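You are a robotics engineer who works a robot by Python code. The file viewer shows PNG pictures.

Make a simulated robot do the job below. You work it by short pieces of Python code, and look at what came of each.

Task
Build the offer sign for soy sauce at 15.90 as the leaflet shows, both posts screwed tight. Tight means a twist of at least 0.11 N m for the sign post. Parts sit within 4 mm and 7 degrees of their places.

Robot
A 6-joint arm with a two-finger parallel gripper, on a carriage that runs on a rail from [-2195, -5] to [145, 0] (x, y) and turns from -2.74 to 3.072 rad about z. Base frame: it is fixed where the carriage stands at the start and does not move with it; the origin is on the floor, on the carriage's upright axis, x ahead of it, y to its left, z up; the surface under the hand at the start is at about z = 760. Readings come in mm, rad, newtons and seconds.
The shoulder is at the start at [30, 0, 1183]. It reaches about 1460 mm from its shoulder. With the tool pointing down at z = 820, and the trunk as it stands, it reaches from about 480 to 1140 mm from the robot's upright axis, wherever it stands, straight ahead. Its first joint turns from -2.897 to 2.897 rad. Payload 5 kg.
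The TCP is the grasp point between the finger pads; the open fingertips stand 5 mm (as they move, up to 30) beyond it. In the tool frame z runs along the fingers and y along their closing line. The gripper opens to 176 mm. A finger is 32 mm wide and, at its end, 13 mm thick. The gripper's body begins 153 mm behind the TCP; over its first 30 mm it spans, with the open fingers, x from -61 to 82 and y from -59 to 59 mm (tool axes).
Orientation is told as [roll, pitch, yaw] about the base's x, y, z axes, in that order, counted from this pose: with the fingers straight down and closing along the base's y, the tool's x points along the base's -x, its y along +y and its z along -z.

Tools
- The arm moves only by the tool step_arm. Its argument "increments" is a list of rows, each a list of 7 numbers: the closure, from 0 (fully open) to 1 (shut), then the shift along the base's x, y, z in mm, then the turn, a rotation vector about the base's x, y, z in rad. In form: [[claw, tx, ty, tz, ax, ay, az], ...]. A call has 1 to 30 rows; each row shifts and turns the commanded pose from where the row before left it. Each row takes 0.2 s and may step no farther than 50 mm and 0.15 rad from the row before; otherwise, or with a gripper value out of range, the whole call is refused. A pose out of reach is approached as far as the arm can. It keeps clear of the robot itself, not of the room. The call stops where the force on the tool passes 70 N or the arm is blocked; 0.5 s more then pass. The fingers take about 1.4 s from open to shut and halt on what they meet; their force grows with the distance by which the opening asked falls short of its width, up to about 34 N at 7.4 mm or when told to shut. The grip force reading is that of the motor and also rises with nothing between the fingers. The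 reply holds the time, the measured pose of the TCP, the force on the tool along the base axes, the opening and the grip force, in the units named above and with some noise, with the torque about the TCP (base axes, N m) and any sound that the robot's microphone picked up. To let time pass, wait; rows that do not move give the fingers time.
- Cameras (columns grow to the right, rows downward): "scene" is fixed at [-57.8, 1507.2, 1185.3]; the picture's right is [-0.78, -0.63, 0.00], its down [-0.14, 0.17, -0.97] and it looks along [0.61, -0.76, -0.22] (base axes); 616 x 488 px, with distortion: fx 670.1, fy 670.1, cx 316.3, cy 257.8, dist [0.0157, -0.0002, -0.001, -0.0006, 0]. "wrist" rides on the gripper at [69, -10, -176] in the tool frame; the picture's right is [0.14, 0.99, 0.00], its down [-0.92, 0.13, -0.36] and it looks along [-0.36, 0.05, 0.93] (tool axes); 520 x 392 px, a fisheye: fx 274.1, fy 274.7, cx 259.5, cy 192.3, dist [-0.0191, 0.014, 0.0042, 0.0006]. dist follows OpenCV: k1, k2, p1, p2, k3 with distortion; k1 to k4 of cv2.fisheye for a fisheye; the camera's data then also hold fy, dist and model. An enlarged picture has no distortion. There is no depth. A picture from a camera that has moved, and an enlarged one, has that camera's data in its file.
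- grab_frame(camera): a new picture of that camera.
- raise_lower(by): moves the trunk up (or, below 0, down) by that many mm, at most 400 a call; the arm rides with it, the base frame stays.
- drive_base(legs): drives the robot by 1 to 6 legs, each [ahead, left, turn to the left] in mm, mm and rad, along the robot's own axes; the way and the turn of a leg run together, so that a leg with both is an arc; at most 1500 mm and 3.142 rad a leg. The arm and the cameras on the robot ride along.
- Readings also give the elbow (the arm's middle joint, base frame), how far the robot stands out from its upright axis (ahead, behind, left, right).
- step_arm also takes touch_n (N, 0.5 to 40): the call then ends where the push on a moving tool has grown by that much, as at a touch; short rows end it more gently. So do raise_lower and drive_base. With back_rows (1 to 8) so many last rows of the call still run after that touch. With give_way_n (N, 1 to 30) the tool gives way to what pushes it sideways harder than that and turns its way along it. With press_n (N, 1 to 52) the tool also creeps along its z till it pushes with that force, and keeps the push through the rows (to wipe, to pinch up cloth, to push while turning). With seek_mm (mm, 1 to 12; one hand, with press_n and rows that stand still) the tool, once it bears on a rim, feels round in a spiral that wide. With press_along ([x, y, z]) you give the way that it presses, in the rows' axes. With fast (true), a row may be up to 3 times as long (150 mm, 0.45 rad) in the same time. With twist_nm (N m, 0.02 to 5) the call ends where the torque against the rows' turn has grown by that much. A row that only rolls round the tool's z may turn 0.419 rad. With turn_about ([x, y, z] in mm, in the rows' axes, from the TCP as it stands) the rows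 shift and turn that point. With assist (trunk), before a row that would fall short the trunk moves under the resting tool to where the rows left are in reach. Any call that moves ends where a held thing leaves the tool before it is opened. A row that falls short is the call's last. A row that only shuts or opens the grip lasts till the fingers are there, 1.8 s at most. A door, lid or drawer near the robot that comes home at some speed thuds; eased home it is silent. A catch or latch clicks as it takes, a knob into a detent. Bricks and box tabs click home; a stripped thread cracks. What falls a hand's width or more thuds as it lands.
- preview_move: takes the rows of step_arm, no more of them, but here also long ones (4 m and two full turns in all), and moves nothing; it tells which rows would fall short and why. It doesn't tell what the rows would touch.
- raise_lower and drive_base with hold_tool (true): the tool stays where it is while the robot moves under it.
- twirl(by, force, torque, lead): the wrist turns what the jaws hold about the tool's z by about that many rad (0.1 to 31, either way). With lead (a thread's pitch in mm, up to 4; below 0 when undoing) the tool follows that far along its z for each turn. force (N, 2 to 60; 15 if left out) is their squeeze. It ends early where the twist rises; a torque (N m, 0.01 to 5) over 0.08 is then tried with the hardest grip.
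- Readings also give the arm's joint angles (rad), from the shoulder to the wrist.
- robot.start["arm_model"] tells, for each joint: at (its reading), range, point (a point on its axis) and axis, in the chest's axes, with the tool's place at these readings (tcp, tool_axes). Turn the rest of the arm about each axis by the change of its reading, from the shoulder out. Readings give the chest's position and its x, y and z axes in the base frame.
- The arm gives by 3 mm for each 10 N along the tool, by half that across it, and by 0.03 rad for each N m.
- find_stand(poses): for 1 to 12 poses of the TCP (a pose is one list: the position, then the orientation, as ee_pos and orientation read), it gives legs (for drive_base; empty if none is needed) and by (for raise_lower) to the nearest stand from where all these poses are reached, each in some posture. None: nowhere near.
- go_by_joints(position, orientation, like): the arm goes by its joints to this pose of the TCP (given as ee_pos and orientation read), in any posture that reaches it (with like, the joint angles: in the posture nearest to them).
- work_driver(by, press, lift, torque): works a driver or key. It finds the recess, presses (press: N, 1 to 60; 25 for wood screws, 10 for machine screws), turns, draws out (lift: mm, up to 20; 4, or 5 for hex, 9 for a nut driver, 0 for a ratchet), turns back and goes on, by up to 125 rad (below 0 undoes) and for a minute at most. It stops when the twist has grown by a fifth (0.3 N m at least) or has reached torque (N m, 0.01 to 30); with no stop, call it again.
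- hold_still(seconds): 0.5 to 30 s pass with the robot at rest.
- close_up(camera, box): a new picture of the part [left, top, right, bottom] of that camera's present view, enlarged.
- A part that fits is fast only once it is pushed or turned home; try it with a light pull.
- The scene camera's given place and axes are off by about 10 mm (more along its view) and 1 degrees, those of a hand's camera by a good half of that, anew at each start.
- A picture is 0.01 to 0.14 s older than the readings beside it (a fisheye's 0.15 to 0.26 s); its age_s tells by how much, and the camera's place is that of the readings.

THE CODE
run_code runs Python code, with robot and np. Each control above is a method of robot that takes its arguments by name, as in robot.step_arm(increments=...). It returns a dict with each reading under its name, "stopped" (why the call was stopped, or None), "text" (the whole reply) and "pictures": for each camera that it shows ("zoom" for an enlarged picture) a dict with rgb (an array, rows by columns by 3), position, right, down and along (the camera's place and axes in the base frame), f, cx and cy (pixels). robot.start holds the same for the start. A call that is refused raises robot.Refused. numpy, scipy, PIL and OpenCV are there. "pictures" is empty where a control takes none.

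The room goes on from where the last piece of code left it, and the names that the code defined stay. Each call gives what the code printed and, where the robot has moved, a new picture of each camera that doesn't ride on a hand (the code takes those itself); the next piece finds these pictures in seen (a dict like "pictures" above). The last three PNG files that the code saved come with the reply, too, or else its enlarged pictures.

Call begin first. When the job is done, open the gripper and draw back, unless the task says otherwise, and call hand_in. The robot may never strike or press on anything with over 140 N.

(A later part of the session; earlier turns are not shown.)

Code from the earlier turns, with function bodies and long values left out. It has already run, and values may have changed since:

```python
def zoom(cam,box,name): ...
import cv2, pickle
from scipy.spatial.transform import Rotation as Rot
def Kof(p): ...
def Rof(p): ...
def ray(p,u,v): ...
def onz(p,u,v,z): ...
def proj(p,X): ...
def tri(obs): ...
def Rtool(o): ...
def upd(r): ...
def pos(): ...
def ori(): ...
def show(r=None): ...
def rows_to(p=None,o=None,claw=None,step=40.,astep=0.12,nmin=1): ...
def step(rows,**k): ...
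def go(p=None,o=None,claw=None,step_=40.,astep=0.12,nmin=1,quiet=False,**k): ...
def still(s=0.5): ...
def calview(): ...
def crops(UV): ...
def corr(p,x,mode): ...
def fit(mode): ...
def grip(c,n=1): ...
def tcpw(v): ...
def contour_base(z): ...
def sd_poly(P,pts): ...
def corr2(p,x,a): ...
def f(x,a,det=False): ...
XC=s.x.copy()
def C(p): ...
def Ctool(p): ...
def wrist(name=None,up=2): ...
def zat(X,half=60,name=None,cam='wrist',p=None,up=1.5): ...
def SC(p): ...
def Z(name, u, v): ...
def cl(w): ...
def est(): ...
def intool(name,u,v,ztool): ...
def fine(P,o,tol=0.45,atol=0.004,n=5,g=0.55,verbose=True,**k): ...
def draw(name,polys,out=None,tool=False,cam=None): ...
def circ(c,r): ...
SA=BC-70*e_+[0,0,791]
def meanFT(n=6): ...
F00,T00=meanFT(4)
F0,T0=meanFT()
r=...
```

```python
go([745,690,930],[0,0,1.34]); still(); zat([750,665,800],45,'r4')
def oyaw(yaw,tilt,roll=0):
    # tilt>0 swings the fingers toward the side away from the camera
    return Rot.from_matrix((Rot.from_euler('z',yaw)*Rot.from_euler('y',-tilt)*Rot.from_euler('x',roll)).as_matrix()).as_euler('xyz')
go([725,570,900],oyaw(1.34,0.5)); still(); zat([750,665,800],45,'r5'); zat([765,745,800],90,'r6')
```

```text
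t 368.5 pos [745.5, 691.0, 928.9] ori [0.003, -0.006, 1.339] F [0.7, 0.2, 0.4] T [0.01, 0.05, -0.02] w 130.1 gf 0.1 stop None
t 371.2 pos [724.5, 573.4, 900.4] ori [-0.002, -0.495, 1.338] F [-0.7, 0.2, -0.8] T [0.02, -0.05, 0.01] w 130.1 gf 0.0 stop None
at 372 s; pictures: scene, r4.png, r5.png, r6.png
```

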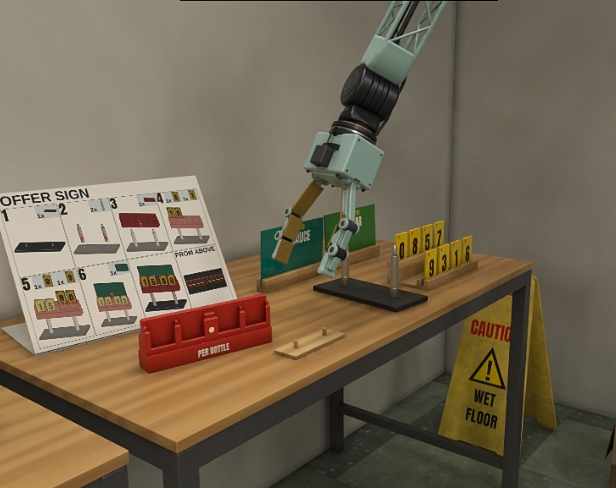

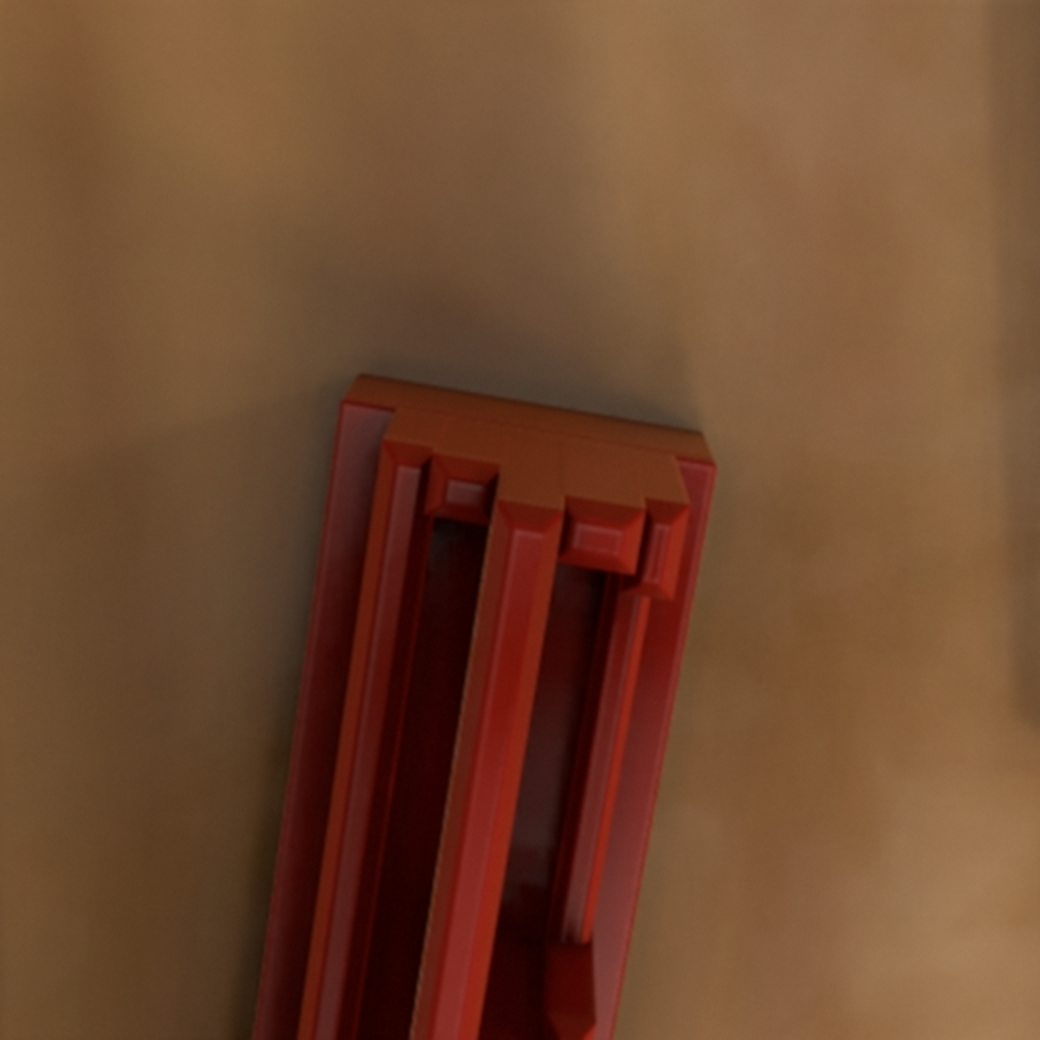

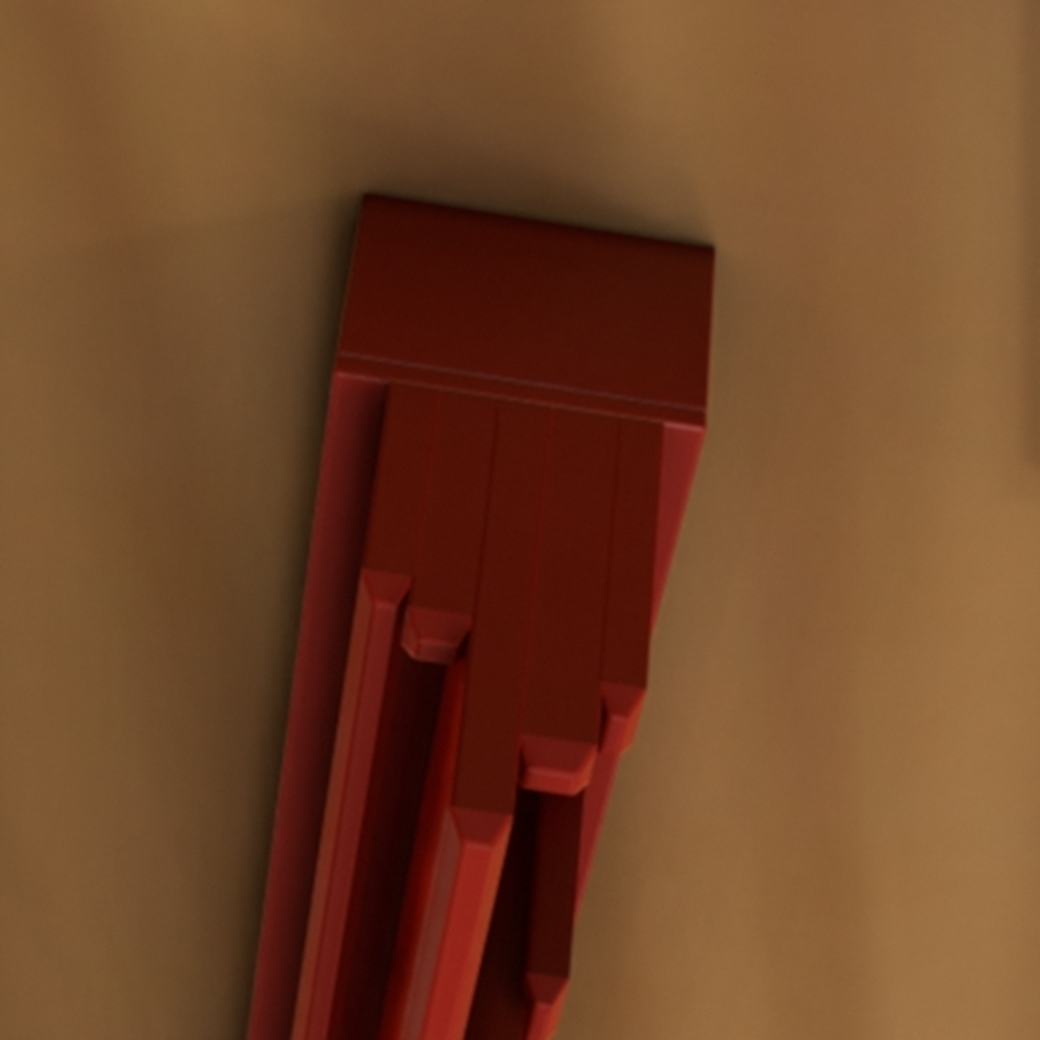

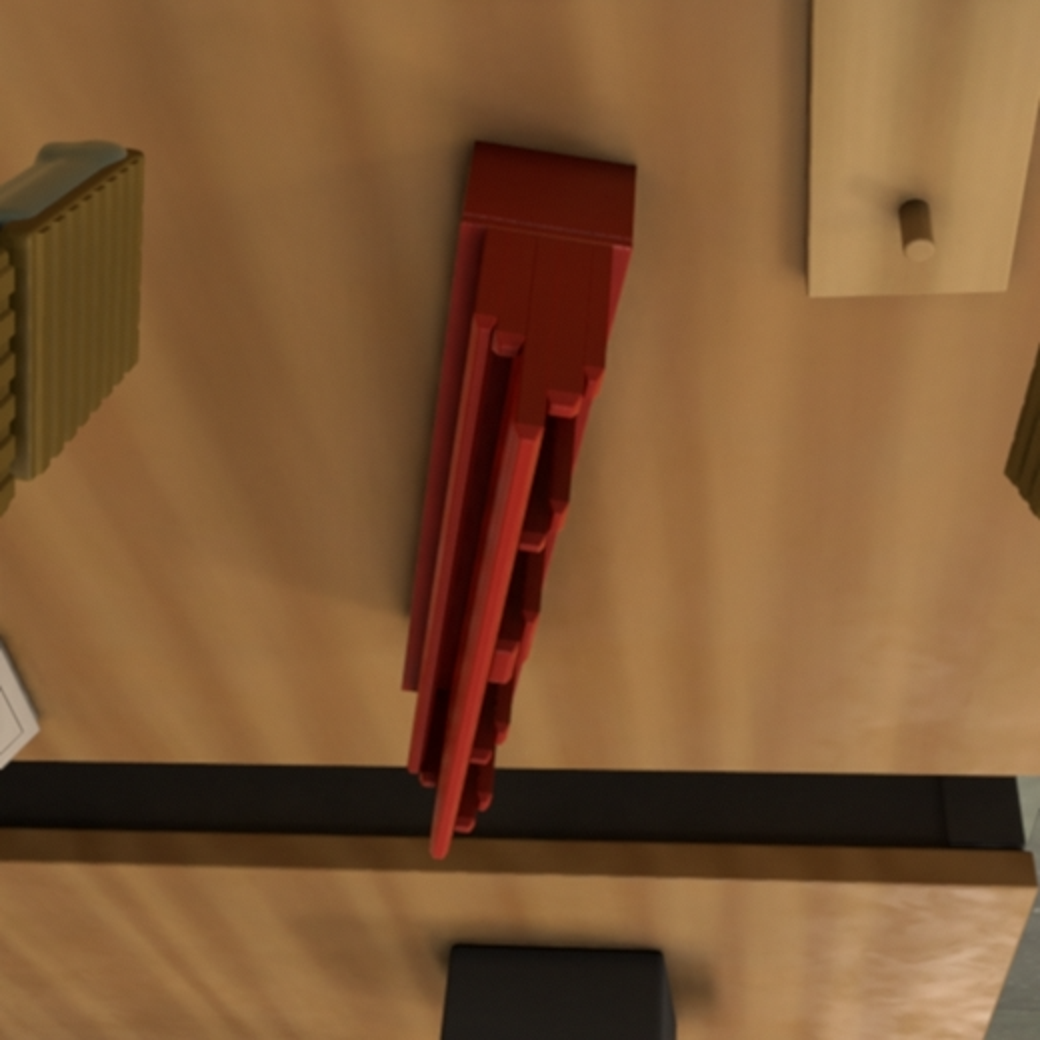

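```python
np.set_printoptions(precision=2,suppress=True,linewidth=160)
pp=dict(bb=((360,374),(366,194)),bf=((704,432),(714,246)),tb=((342,402),(334,372)),tf=((716,463),(705,426)),bw0=((383,442),(362,568)),bw1=((433,448),(412,574)),sp0=((432,456),(411,608)),sp1=((499,464),(472,615)),mw0=((497,500),(454,806)),mw1=((563,509),(513,814)),dv0=((566,496),(522,733)),dv1=((644,508),(597,742)),lp0=((645,497),(603,681)),lp1=((689,504),(645,687)),mt0=((513,529),(464,841)),mt1=((545,533),(494,845)))
Q={k:tri([Z('r4',*a),Z('r5',*b)]) for k,(a,b) in pp.items()}
Q['ntb']=tri([Z('r2',468,122),Z('r3',474,19),Z('r4',342,402),Z('r5',334,372)])
Q['ntf']=tri([Z('r2',609,149),Z('r3',601,44),Z('r4',716,463),Z('r5',705,426)])
Q['ftb']=tri([Z('r2',373,878),Z('r3',400,736),Z('r6',402,689)])
Q['fmt']=tri([Z('r2',413,968),Z('r3',429,793),Z('r6',438,858)])
zb=Q['ntb'][0][2]
Q['ftf']=(np.mean([onz(*Z('r2',482,894),zb),onz(*Z('r3',494,750),zb)],0),0)
u=Q['ftb'][0]-Q['ntb'][0]+Q['ftf'][0]-Q['ntf'][0]; u[2]=0; print('len',np.linalg.norm(u)/2); u/=np.linalg.norm(u); n=np.array([-u[1],u[0],0])
RCEN=(Q['ftb'][0]+Q['ntb'][0]+Q['ftf'][0]+Q['ntf'][0])/4; RCEN[2]=0; print(RCEN,np.arctan2(u[1],u[0]))
for k,(X,res) in Q.items(): print(k,X,np.array([(X-RCEN)@u,(X-RCEN)@n,X[2]-760]),res)
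```

```text
len 233.54454333958964
[778.58 767.16   0.  ] 1.3089236597895164
bb [767.42 648.88 763.31] [-117.14  -19.84    3.31] [0.17 0.17]
bf [729.49 659.07 762.97] [-117.12   19.44    2.97] [0.32 0.32]
tb [767.76 649.16 791.39] [-116.78  -20.1    31.39] [0.3 0.3]
tf [729.59 659.19 791.3 ] [-116.98   19.37   31.3 ] [0.27 0.27]
bw0 [762.23 650.83 818.03] [-116.6   -14.32   58.03] [0.27 0.27]
bw1 [757.44 651.87 818.07] [-116.83   -9.43   58.07] [0.16 0.16]
sp0 [757.29 652.16 822.35] [-116.6    -9.21   62.35] [0.05 0.05]
sp1 [751.23 653.48 822.35] [-116.88   -3.01   62.35] [0.19 0.19]
mw0 [751.03 653.77 846.15] [-116.66   -2.74   86.15] [0.16 0.16]
mw1 [745.5  655.07 846.24] [-116.84    2.94   86.24] [0.26 0.26]
dv0 [745.29 655.25 836.23] [-116.71    3.18   76.23] [0.35 0.35]
dv1 [738.32 657.04 836.08] [-116.79   10.38   76.08] [0.27 0.27]
lp0 [738.08 657.07 828.35] [-116.82   10.62   68.35] [0.36 0.36]
lp1 [734.07 658.11 828.37] [-116.86   14.76   68.37] [0.35 0.35]
mt0 [750.   655.99 848.62] [-114.78   -1.18   88.62] [0.33 0.33]
mt1 [747.26 656.6  848.69] [-114.9     1.63   88.69] [0.3 0.3]
ntb [767.44 649.33 791.37] [-116.7   -19.74   31.37] [0.83 0.71 0.11 0.66]
ntf [729.26 659.42 791.26] [-116.84   19.74   31.26] [0.92 0.94 0.18 0.64]
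ftb [828.16 875.46 788.95] [117.44 -19.85  28.95] [0.15 0.6  0.56]
fmt [808.45 879.7  847.71] [116.43   0.28  87.71] [0.21 0.59 0.75]
ftf [789.47 884.45 791.37] [116.11  19.85  31.37] 0
at 372 s; pictures: none, as the robot has not moved
```

```python
def boxl(a0,a1,b0,b1,z): return np.array([[a0,b0,z],[a1,b0,z],[a1,b1,z],[a0,b1,z],[a0,b0,z]],float)
RAILM=[boxl(-117,117,-19.8,19.8,29.5),boxl(-114.8,114.8,-1.4,1.4,87),boxl(-117,117,-14.4,-9.3,56.5)]
def place(M,c,th): 
    R=Rot.from_euler('z',th).as_matrix(); return [m@R.T+np.array(c,float) for m in M]
RY=1.309
go([740,650,960],[0,0,RY],claw=cl(70))
go([778.6,767.2,900],[0,0,RY]); still(); print(fine([778.6,767.2,900],[0,0,RY],n=2))
z=zat([772,740,800],125,'r7'); draw('r7',place(RAILM,[778.6,767.2,761.5],RY))
```

```text
t 373.5 pos [739.4, 647.5, 959.5] ori [0.002, -0.001, 1.31] F [0.3, -0.1, 0.1] T [0.03, 0.01, 0.0] w 70.1 gf 0.0 stop None
t 375.4 pos [781.6, 767.5, 900.8] ori [-0.004, -0.003, 1.31] F [0.1, -0.8, 0.6] T [0.01, 0.03, 0.01] w 70.1 gf 0.1 stop None
  err [-2.44 -0.66 -0.36] [-0.  0. -0.]
  err [ 2.48  0.44 -0.28] [-0.  0. -0.]
(array([779.66, 767.58, 899.82]), array([0.  , 0.01, 1.31]))
at 379 s; pictures: scene, r7.png
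```

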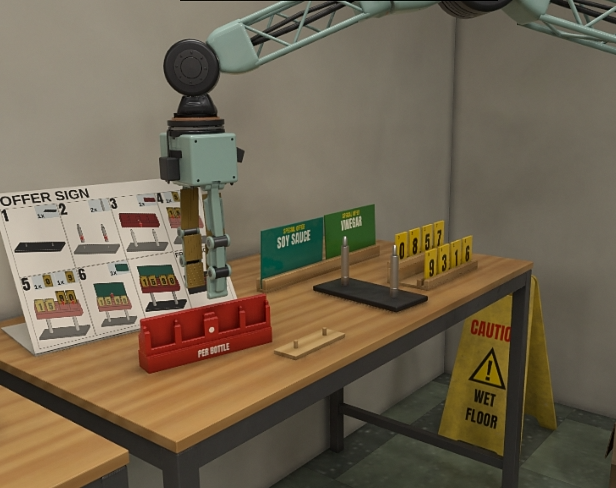

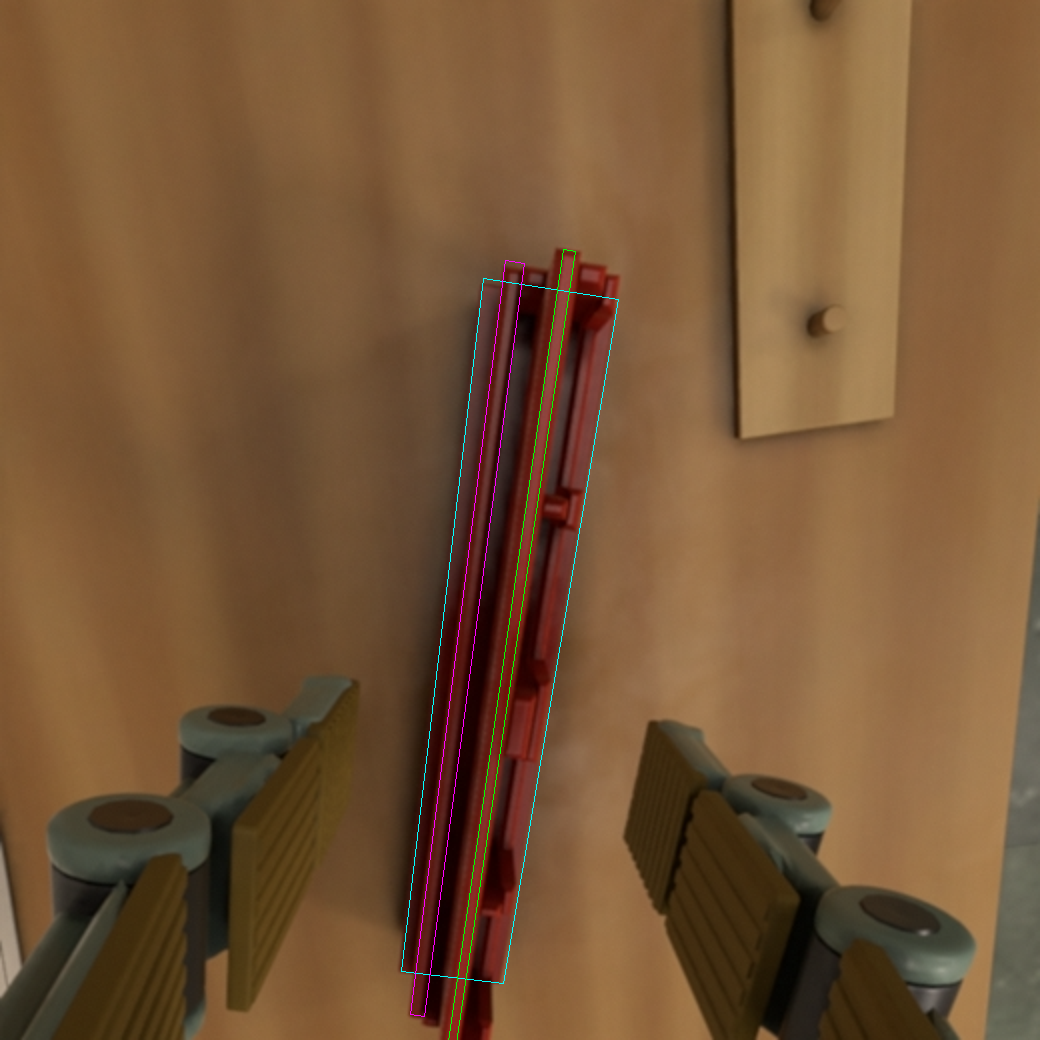

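```python
np.set_printoptions(precision=3,suppress=True,linewidth=160)
go([778.6,767.4,821],[0,0,RY],step_=15,touch_n=6); still(); print(fine([778.6,767.4,821],[0,0,RY],n=3))
grip(cl(40)); show(); grip(cl(32)); show(); grip(1.0); still(); show(); print(est())
GR=est()
z=zat([765,715,820],125,'r7'); draw('r7',place(RAILM,[778.6,767.2,761.5],RY))
zat([778,767,810],75,'s1',cam='scene')
```

```text
t 382.6 pos [778.5, 767.4, 822.0] ori [-0.003, -0.003, 1.309] F [0.4, -1.4, 0.5] T [-0.01, 0.0, 0.03] w 70.1 gf 0.0 stop None
  err [ 0.331 -0.028 -0.235] [-0.002  0.004 -0.   ]
(array([778.269, 767.428, 821.235]), array([-0.003, -0.003,  1.309]))
t 383.8 pos [778.5, 767.4, 821.9] ori [-0.003, -0.003, 1.309] F [-0.3, -1.4, 0.3] T [0.02, -0.02, -0.01] w 40.3 gf 0.0 stop None
t 384.4 pos [778.5, 767.4, 821.9] ori [-0.003, -0.003, 1.309] F [-0.5, 0.6, -0.8] T [0.0, -0.02, 0.01] w 32.0 gf 0.2 stop None
t 385.5 pos [778.5, 767.2, 822.0] ori [-0.003, -0.001, 1.309] F [-0.2, 0.0, -0.8] T [0.07, -0.01, -0.01] w 29.1 gf 33.3 stop None
(array([778.275, 767.238, 821.424]), array([-0.003, -0.001,  1.309]))
at 386 s; pictures: scene, r7.png, s1.png
```

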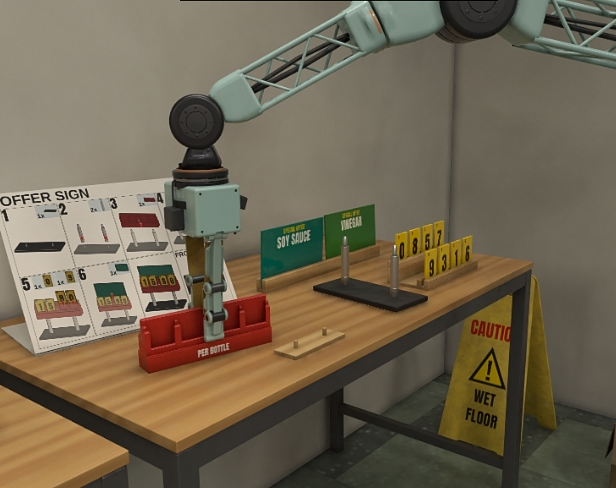

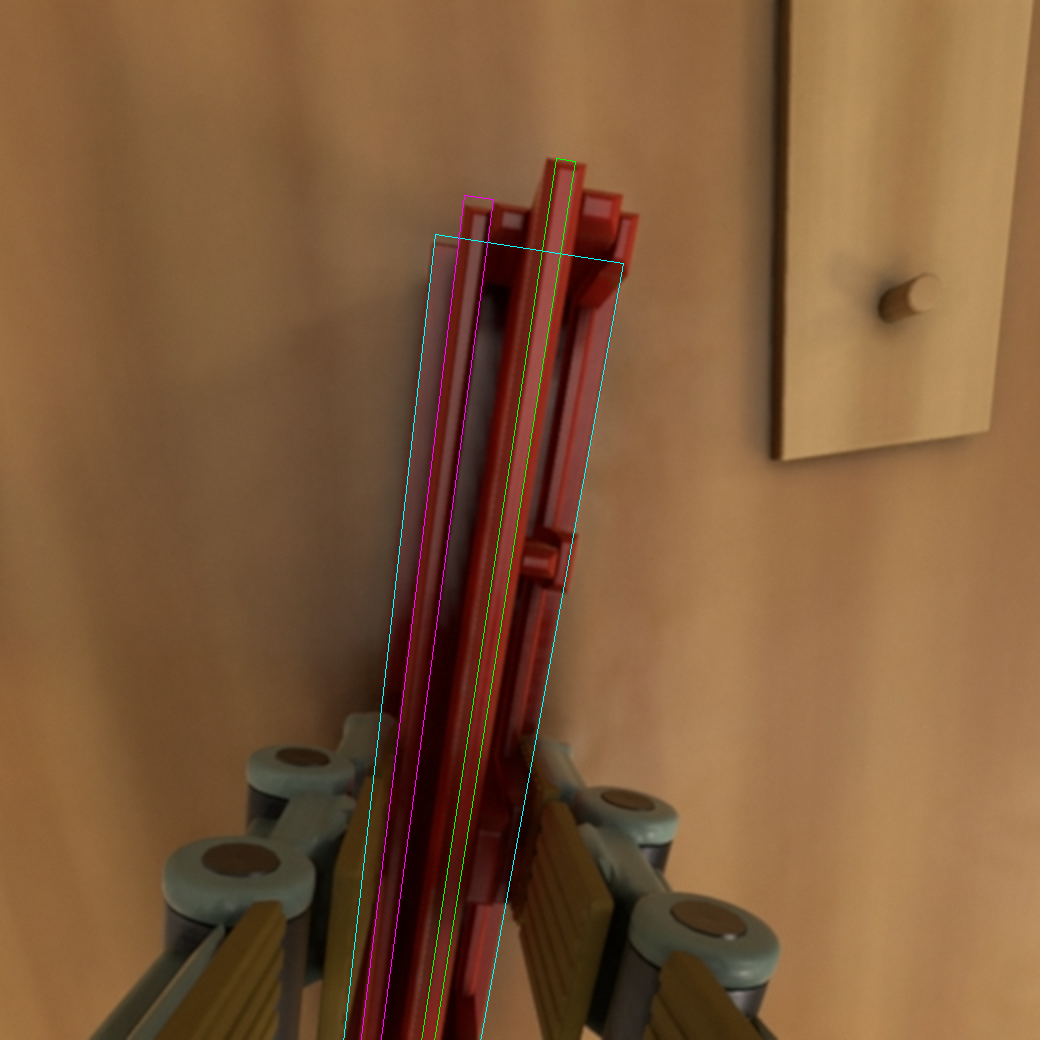

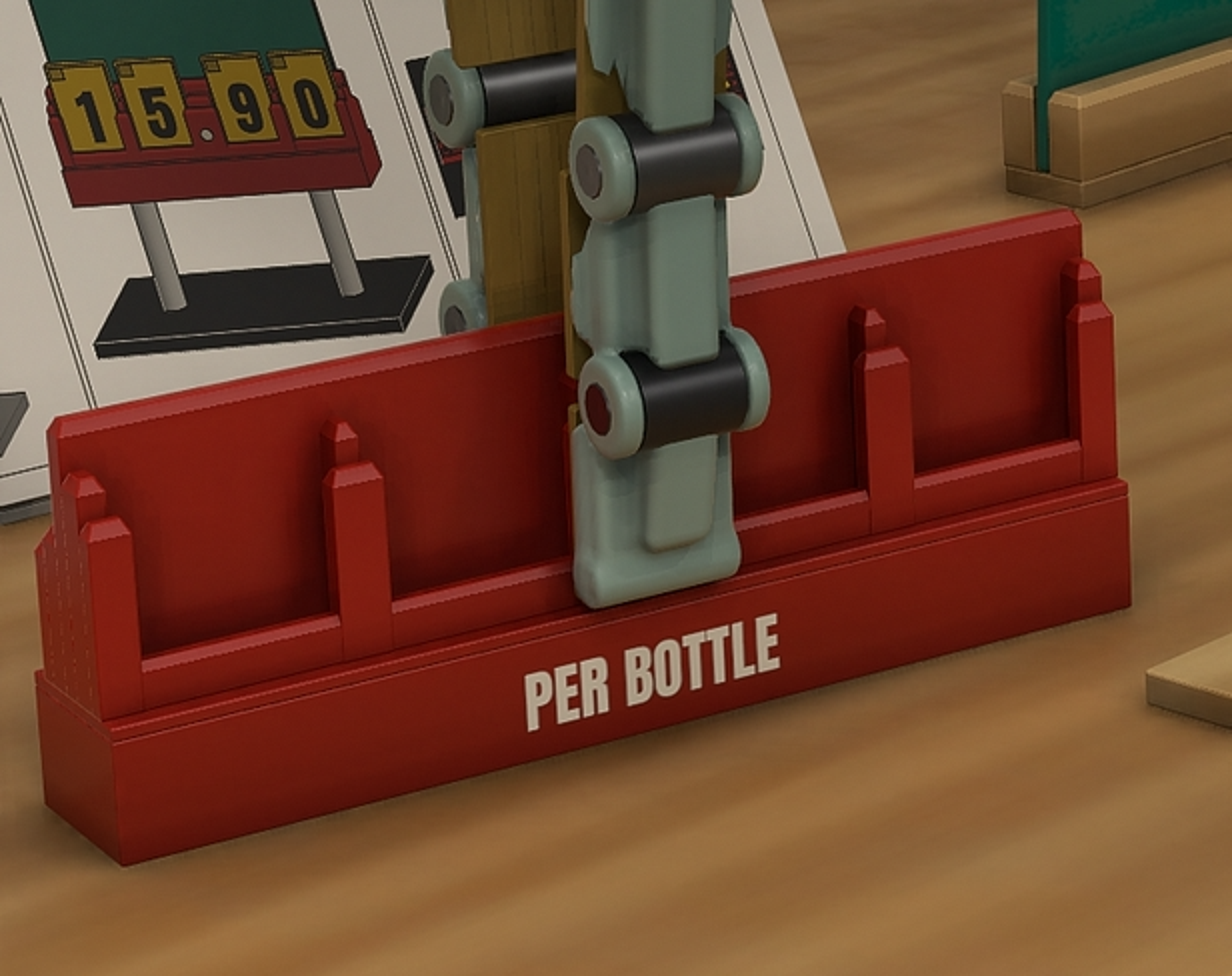

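```python
step([[1,0,0,5,0,0,0]]*4); r=still(); show(); print(r.get('mean force'))
go(pos()+[-20,-30,130],None,step_=25)
go([720,560,1060],[0,0,0.3],step_=30,astep=0.1); still()
z=zat(tcpw([60,0,0]),125,'r8')
draw('r8',[m*[-1,1,-1]+[0,0,60] for m in RAILM],tool=True)
go([720,600,1080],[0.7,0,0.3],step_=30,astep=0.07); still(); show()
zat(tcpw([0,0,50]),90,'s1',cam='scene')
```

```text
t 387.1 pos [778.2, 767.1, 839.1] ori [-0.003, -0.003, 1.309] F [0.5, -0.3, -2.7] T [0.0, 0.0, -0.02] w 29.1 gf 33.4 stop None
[0.0, 0.01, -2.15]
t 389.5 pos [758.9, 738.6, 970.5] ori [-0.003, -0.003, 1.309] F [-0.5, -0.5, -2.6] T [-0.02, -0.01, 0.01] w 29.1 gf 33.9 stop None
t 392.3 pos [721.4, 559.1, 1060.0] ori [-0.002, -0.001, 0.297] F [-0.9, 0.6, -2.7] T [-0.07, 0.03, 0.0] w 29.1 gf 33.7 stop None
t 395.5 pos [717.6, 600.2, 1079.1] ori [0.695, -0.003, 0.299] F [0.5, 0.3, -1.4] T [-0.04, -0.02, 0.0] w 29.1 gf 33.9 stop None
t 396.0 pos [717.5, 600.4, 1079.9] ori [0.694, 0.0, 0.3] F [0.5, 0.4, -2.7] T [-0.05, 0.03, 0.02] w 29.1 gf 33.7 stop None
at 396 s; pictures: scene, r8.png, s1.png
```

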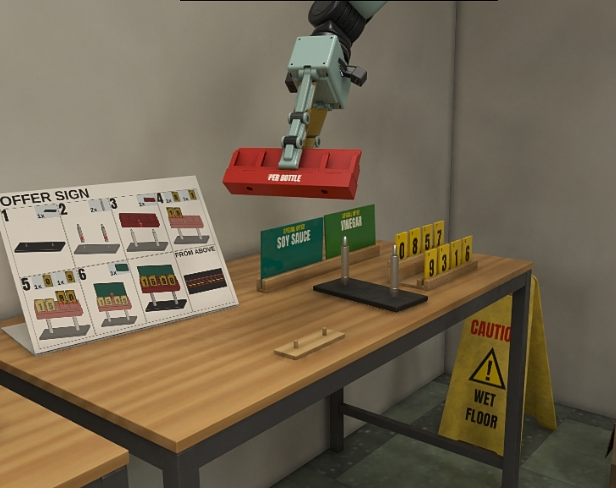

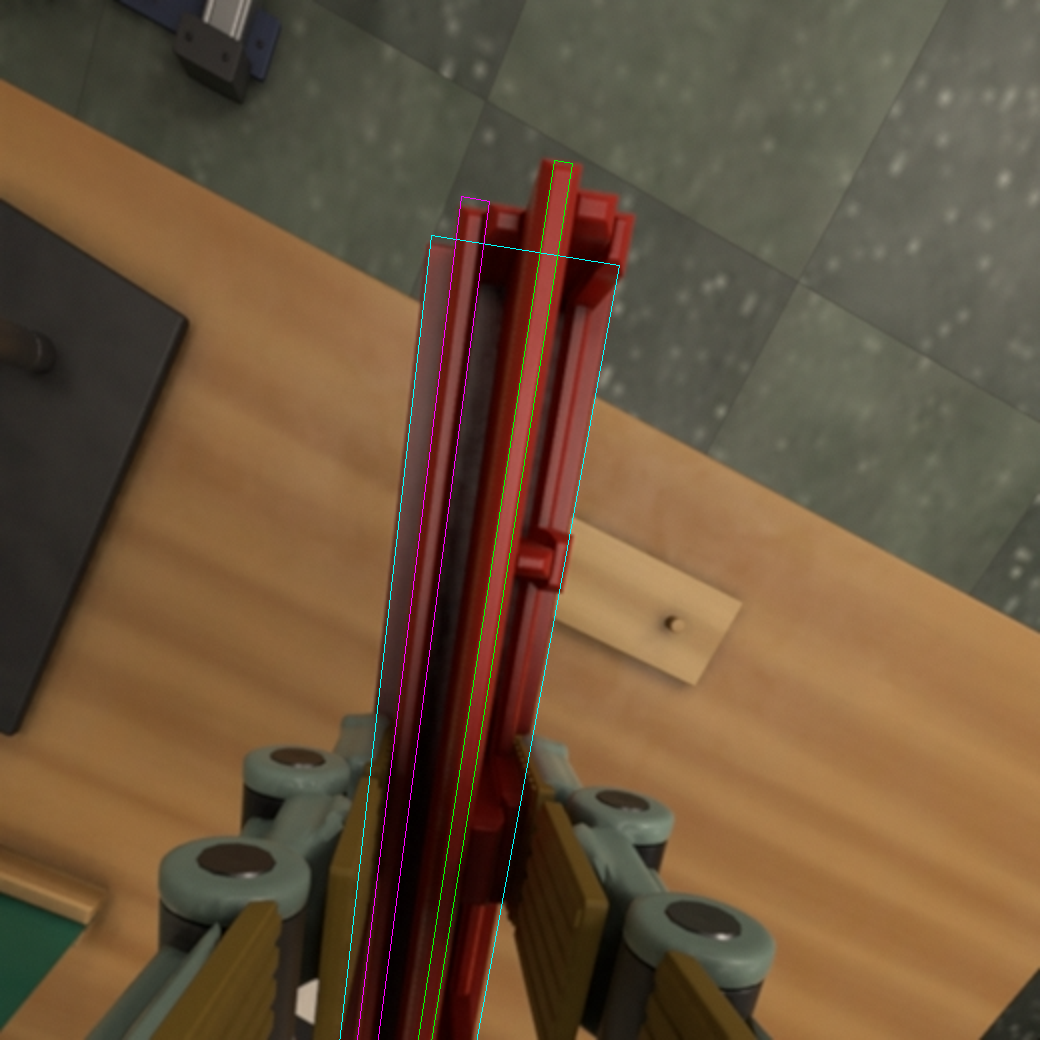

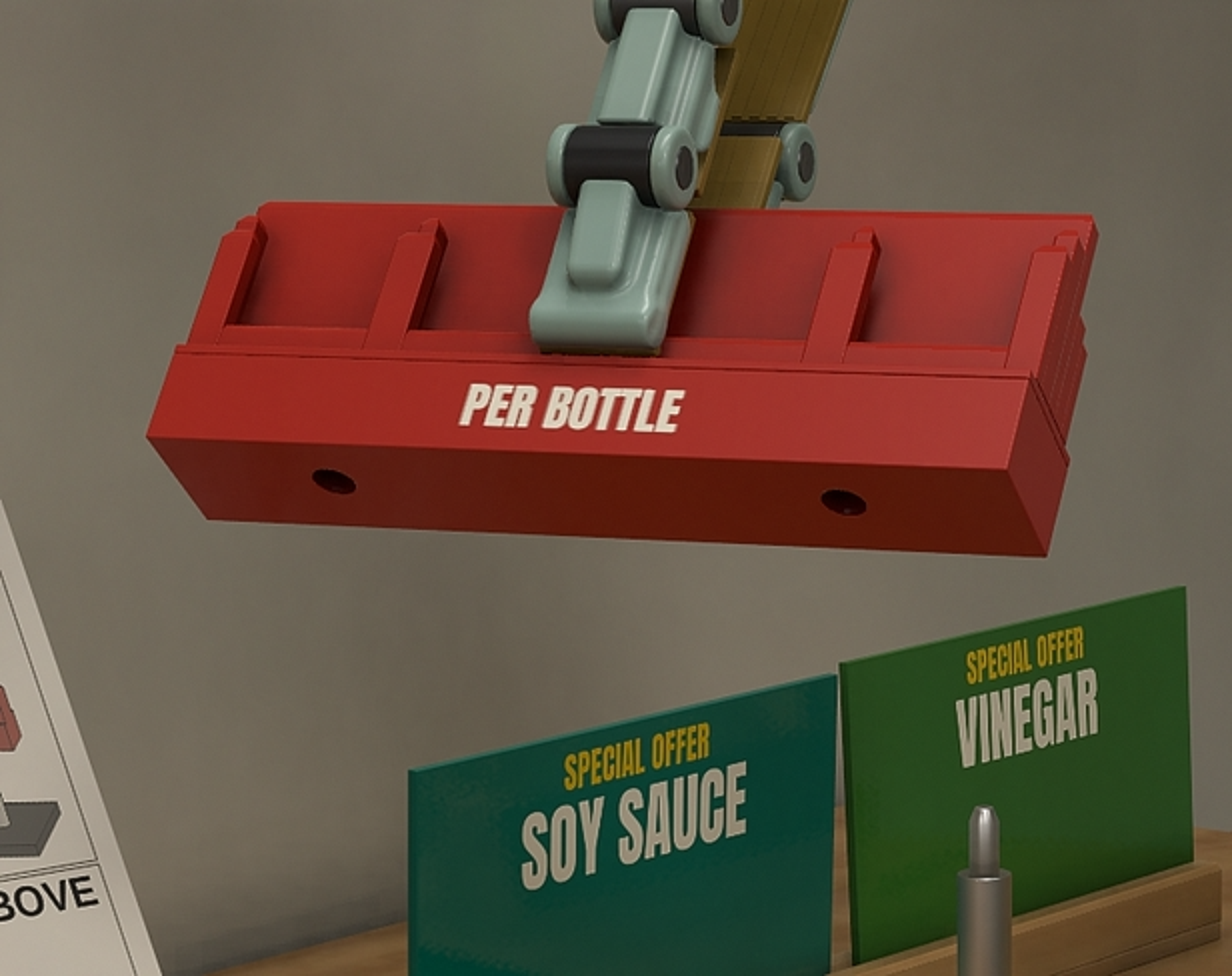

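```python
H=cv2.getPerspectiveTransform(np.float32([[147,436],[1007,470],[1046,556],[208,519]]),np.float32([[117,20],[-117,20],[-117,-20],[117,-20]]))
print(cv2.perspectiveTransform(np.float32([[[334,481],[843,502],[313,477],[356,485]]]),H))
BY=XC[8]
go([730,540,1050],[0,0,0.1],step_=30,astep=0.07)
go([757,375,975],[0,0,BY],step_=30); still()
zat([740,335,880],110,'q1')
go([748,272,975],[0,0,BY],step_=30); still()
zat([740,310,880],110,'q2')
```

```text
[[[ 71.559   1.781]
  [-68.754   1.882]
  [ 76.891   3.317]
  [ 65.935   0.266]]]
t 398.7 pos [729.5, 540.1, 1049.0] ori [0.01, -0.004, 0.104] F [-0.6, 1.1, -3.1] T [-0.01, -0.02, 0.01] w 29.1 gf 33.6 stop None
t 400.8 pos [757.5, 375.2, 976.2] ori [-0.003, 0.006, -0.102] F [0.1, -0.2, -2.6] T [0.01, -0.03, 0.0] w 29.1 gf 33.5 stop None
t 402.7 pos [747.6, 271.5, 973.5] ori [-0.004, -0.005, -0.103] F [-0.2, 0.4, -3.1] T [-0.02, 0.03, 0.01] w 29.1 gf 33.4 stop None
at 403 s; pictures: scene, q1.png, q2.png
```

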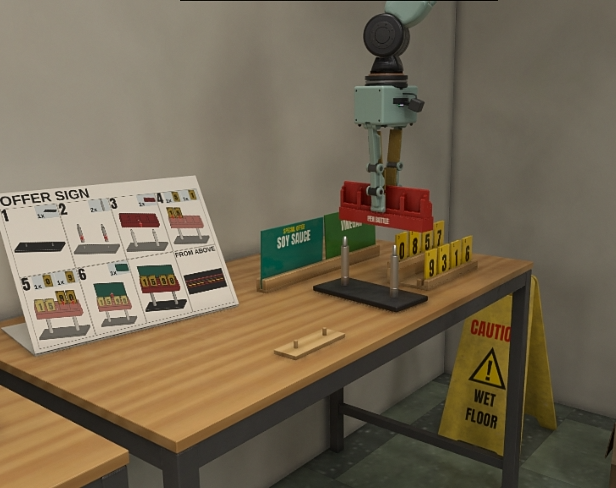

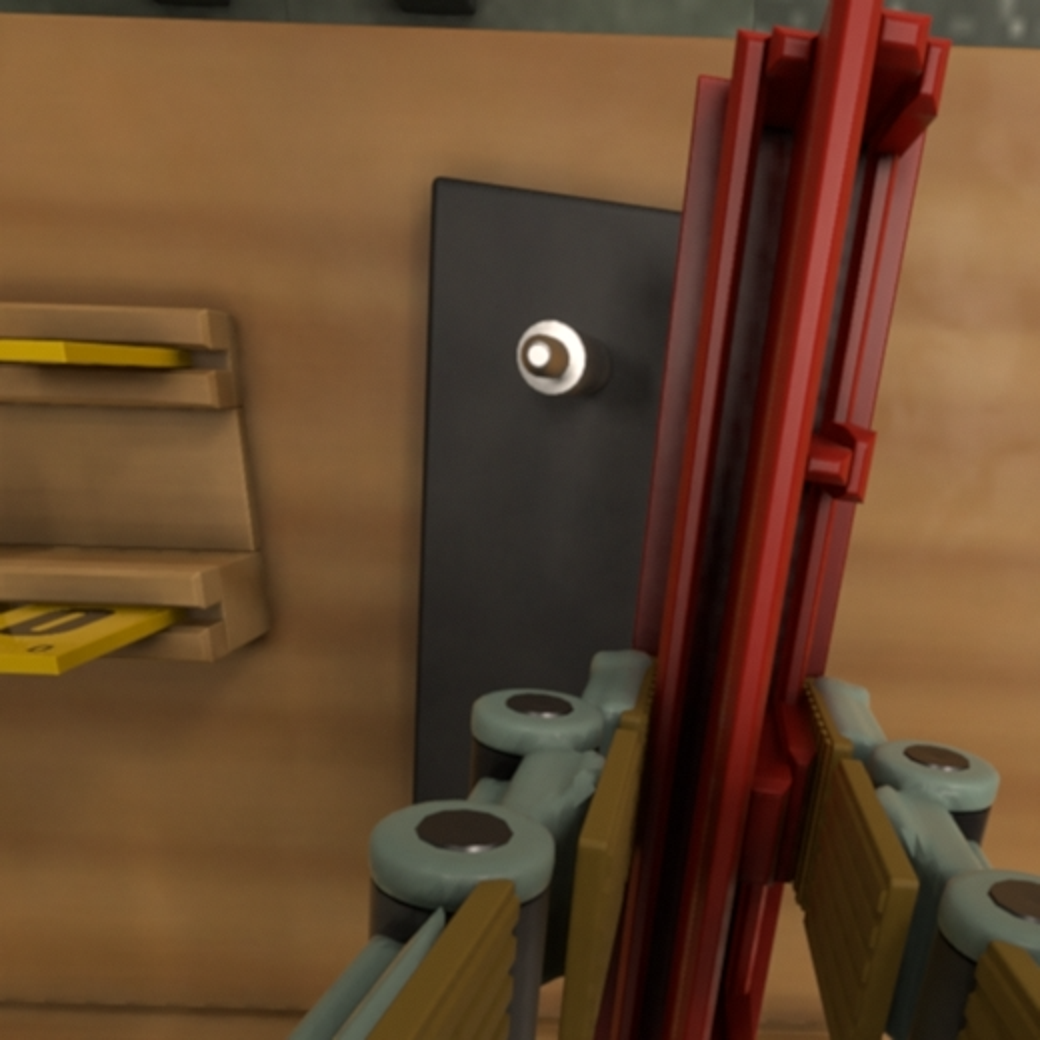

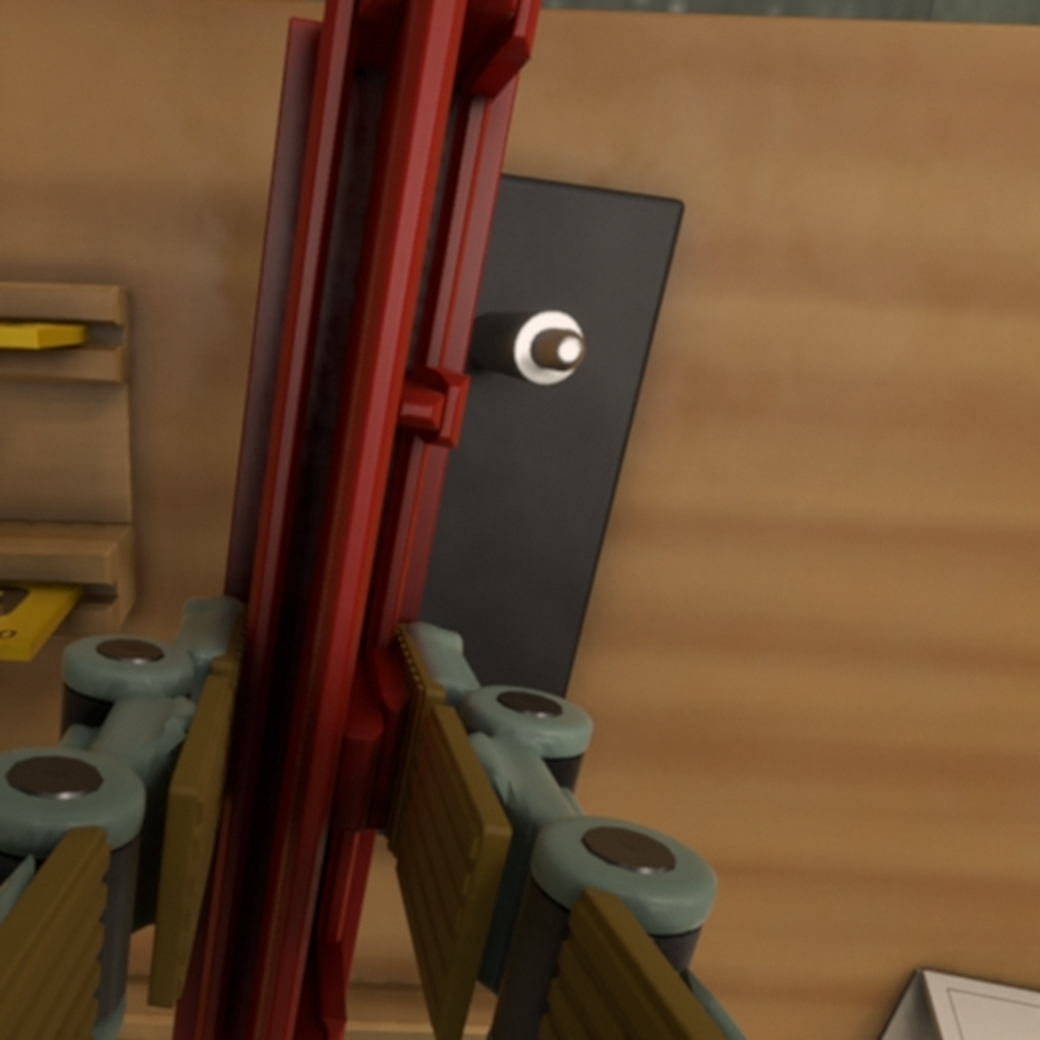

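```python
print(tri([Z('q1',539,355),Z('q2',569,350)]),tri([Z('q1',552,357),Z('q2',549,347)]))
go([740,400,1040],[0,0,0],step_=30)
go([700,600,1100],[1.05,0,0.7],step_=30,astep=0.07); still(); show()
zat(tcpw([0,0,60]),90,'s1',cam='scene')
zat(tcpw([75,0,60]),51,'s2',cam='scene')
zat(tcpw([-75,0,60]),51,'s3',cam='scene')
```

```text
(array([682.992, 329.888, 888.248]), array([0.01, 0.01])) (array([682.795, 329.991, 866.432]), array([0.023, 0.023]))
t 404.8 pos [740.2, 399.9, 1039.9] ori [0.002, 0.005, 0.001] F [-0.6, -0.9, -3.3] T [0.03, 0.01, 0.03] w 29.1 gf 33.7 stop None
t 408.9 pos [700.3, 599.4, 1102.0] ori [1.048, -0.005, 0.696] F [0.9, -0.1, -2.7] T [0.02, -0.01, -0.07] w 29.1 gf 33.6 stop None
t 409.4 pos [700.2, 599.4, 1101.9] ori [1.047, -0.004, 0.696] F [0.2, 0.6, -1.7] T [-0.08, 0.0, 0.0] w 29.1 gf 33.1 stop None
at 409 s; pictures: scene, s1.png, s2.png, s3.png
```

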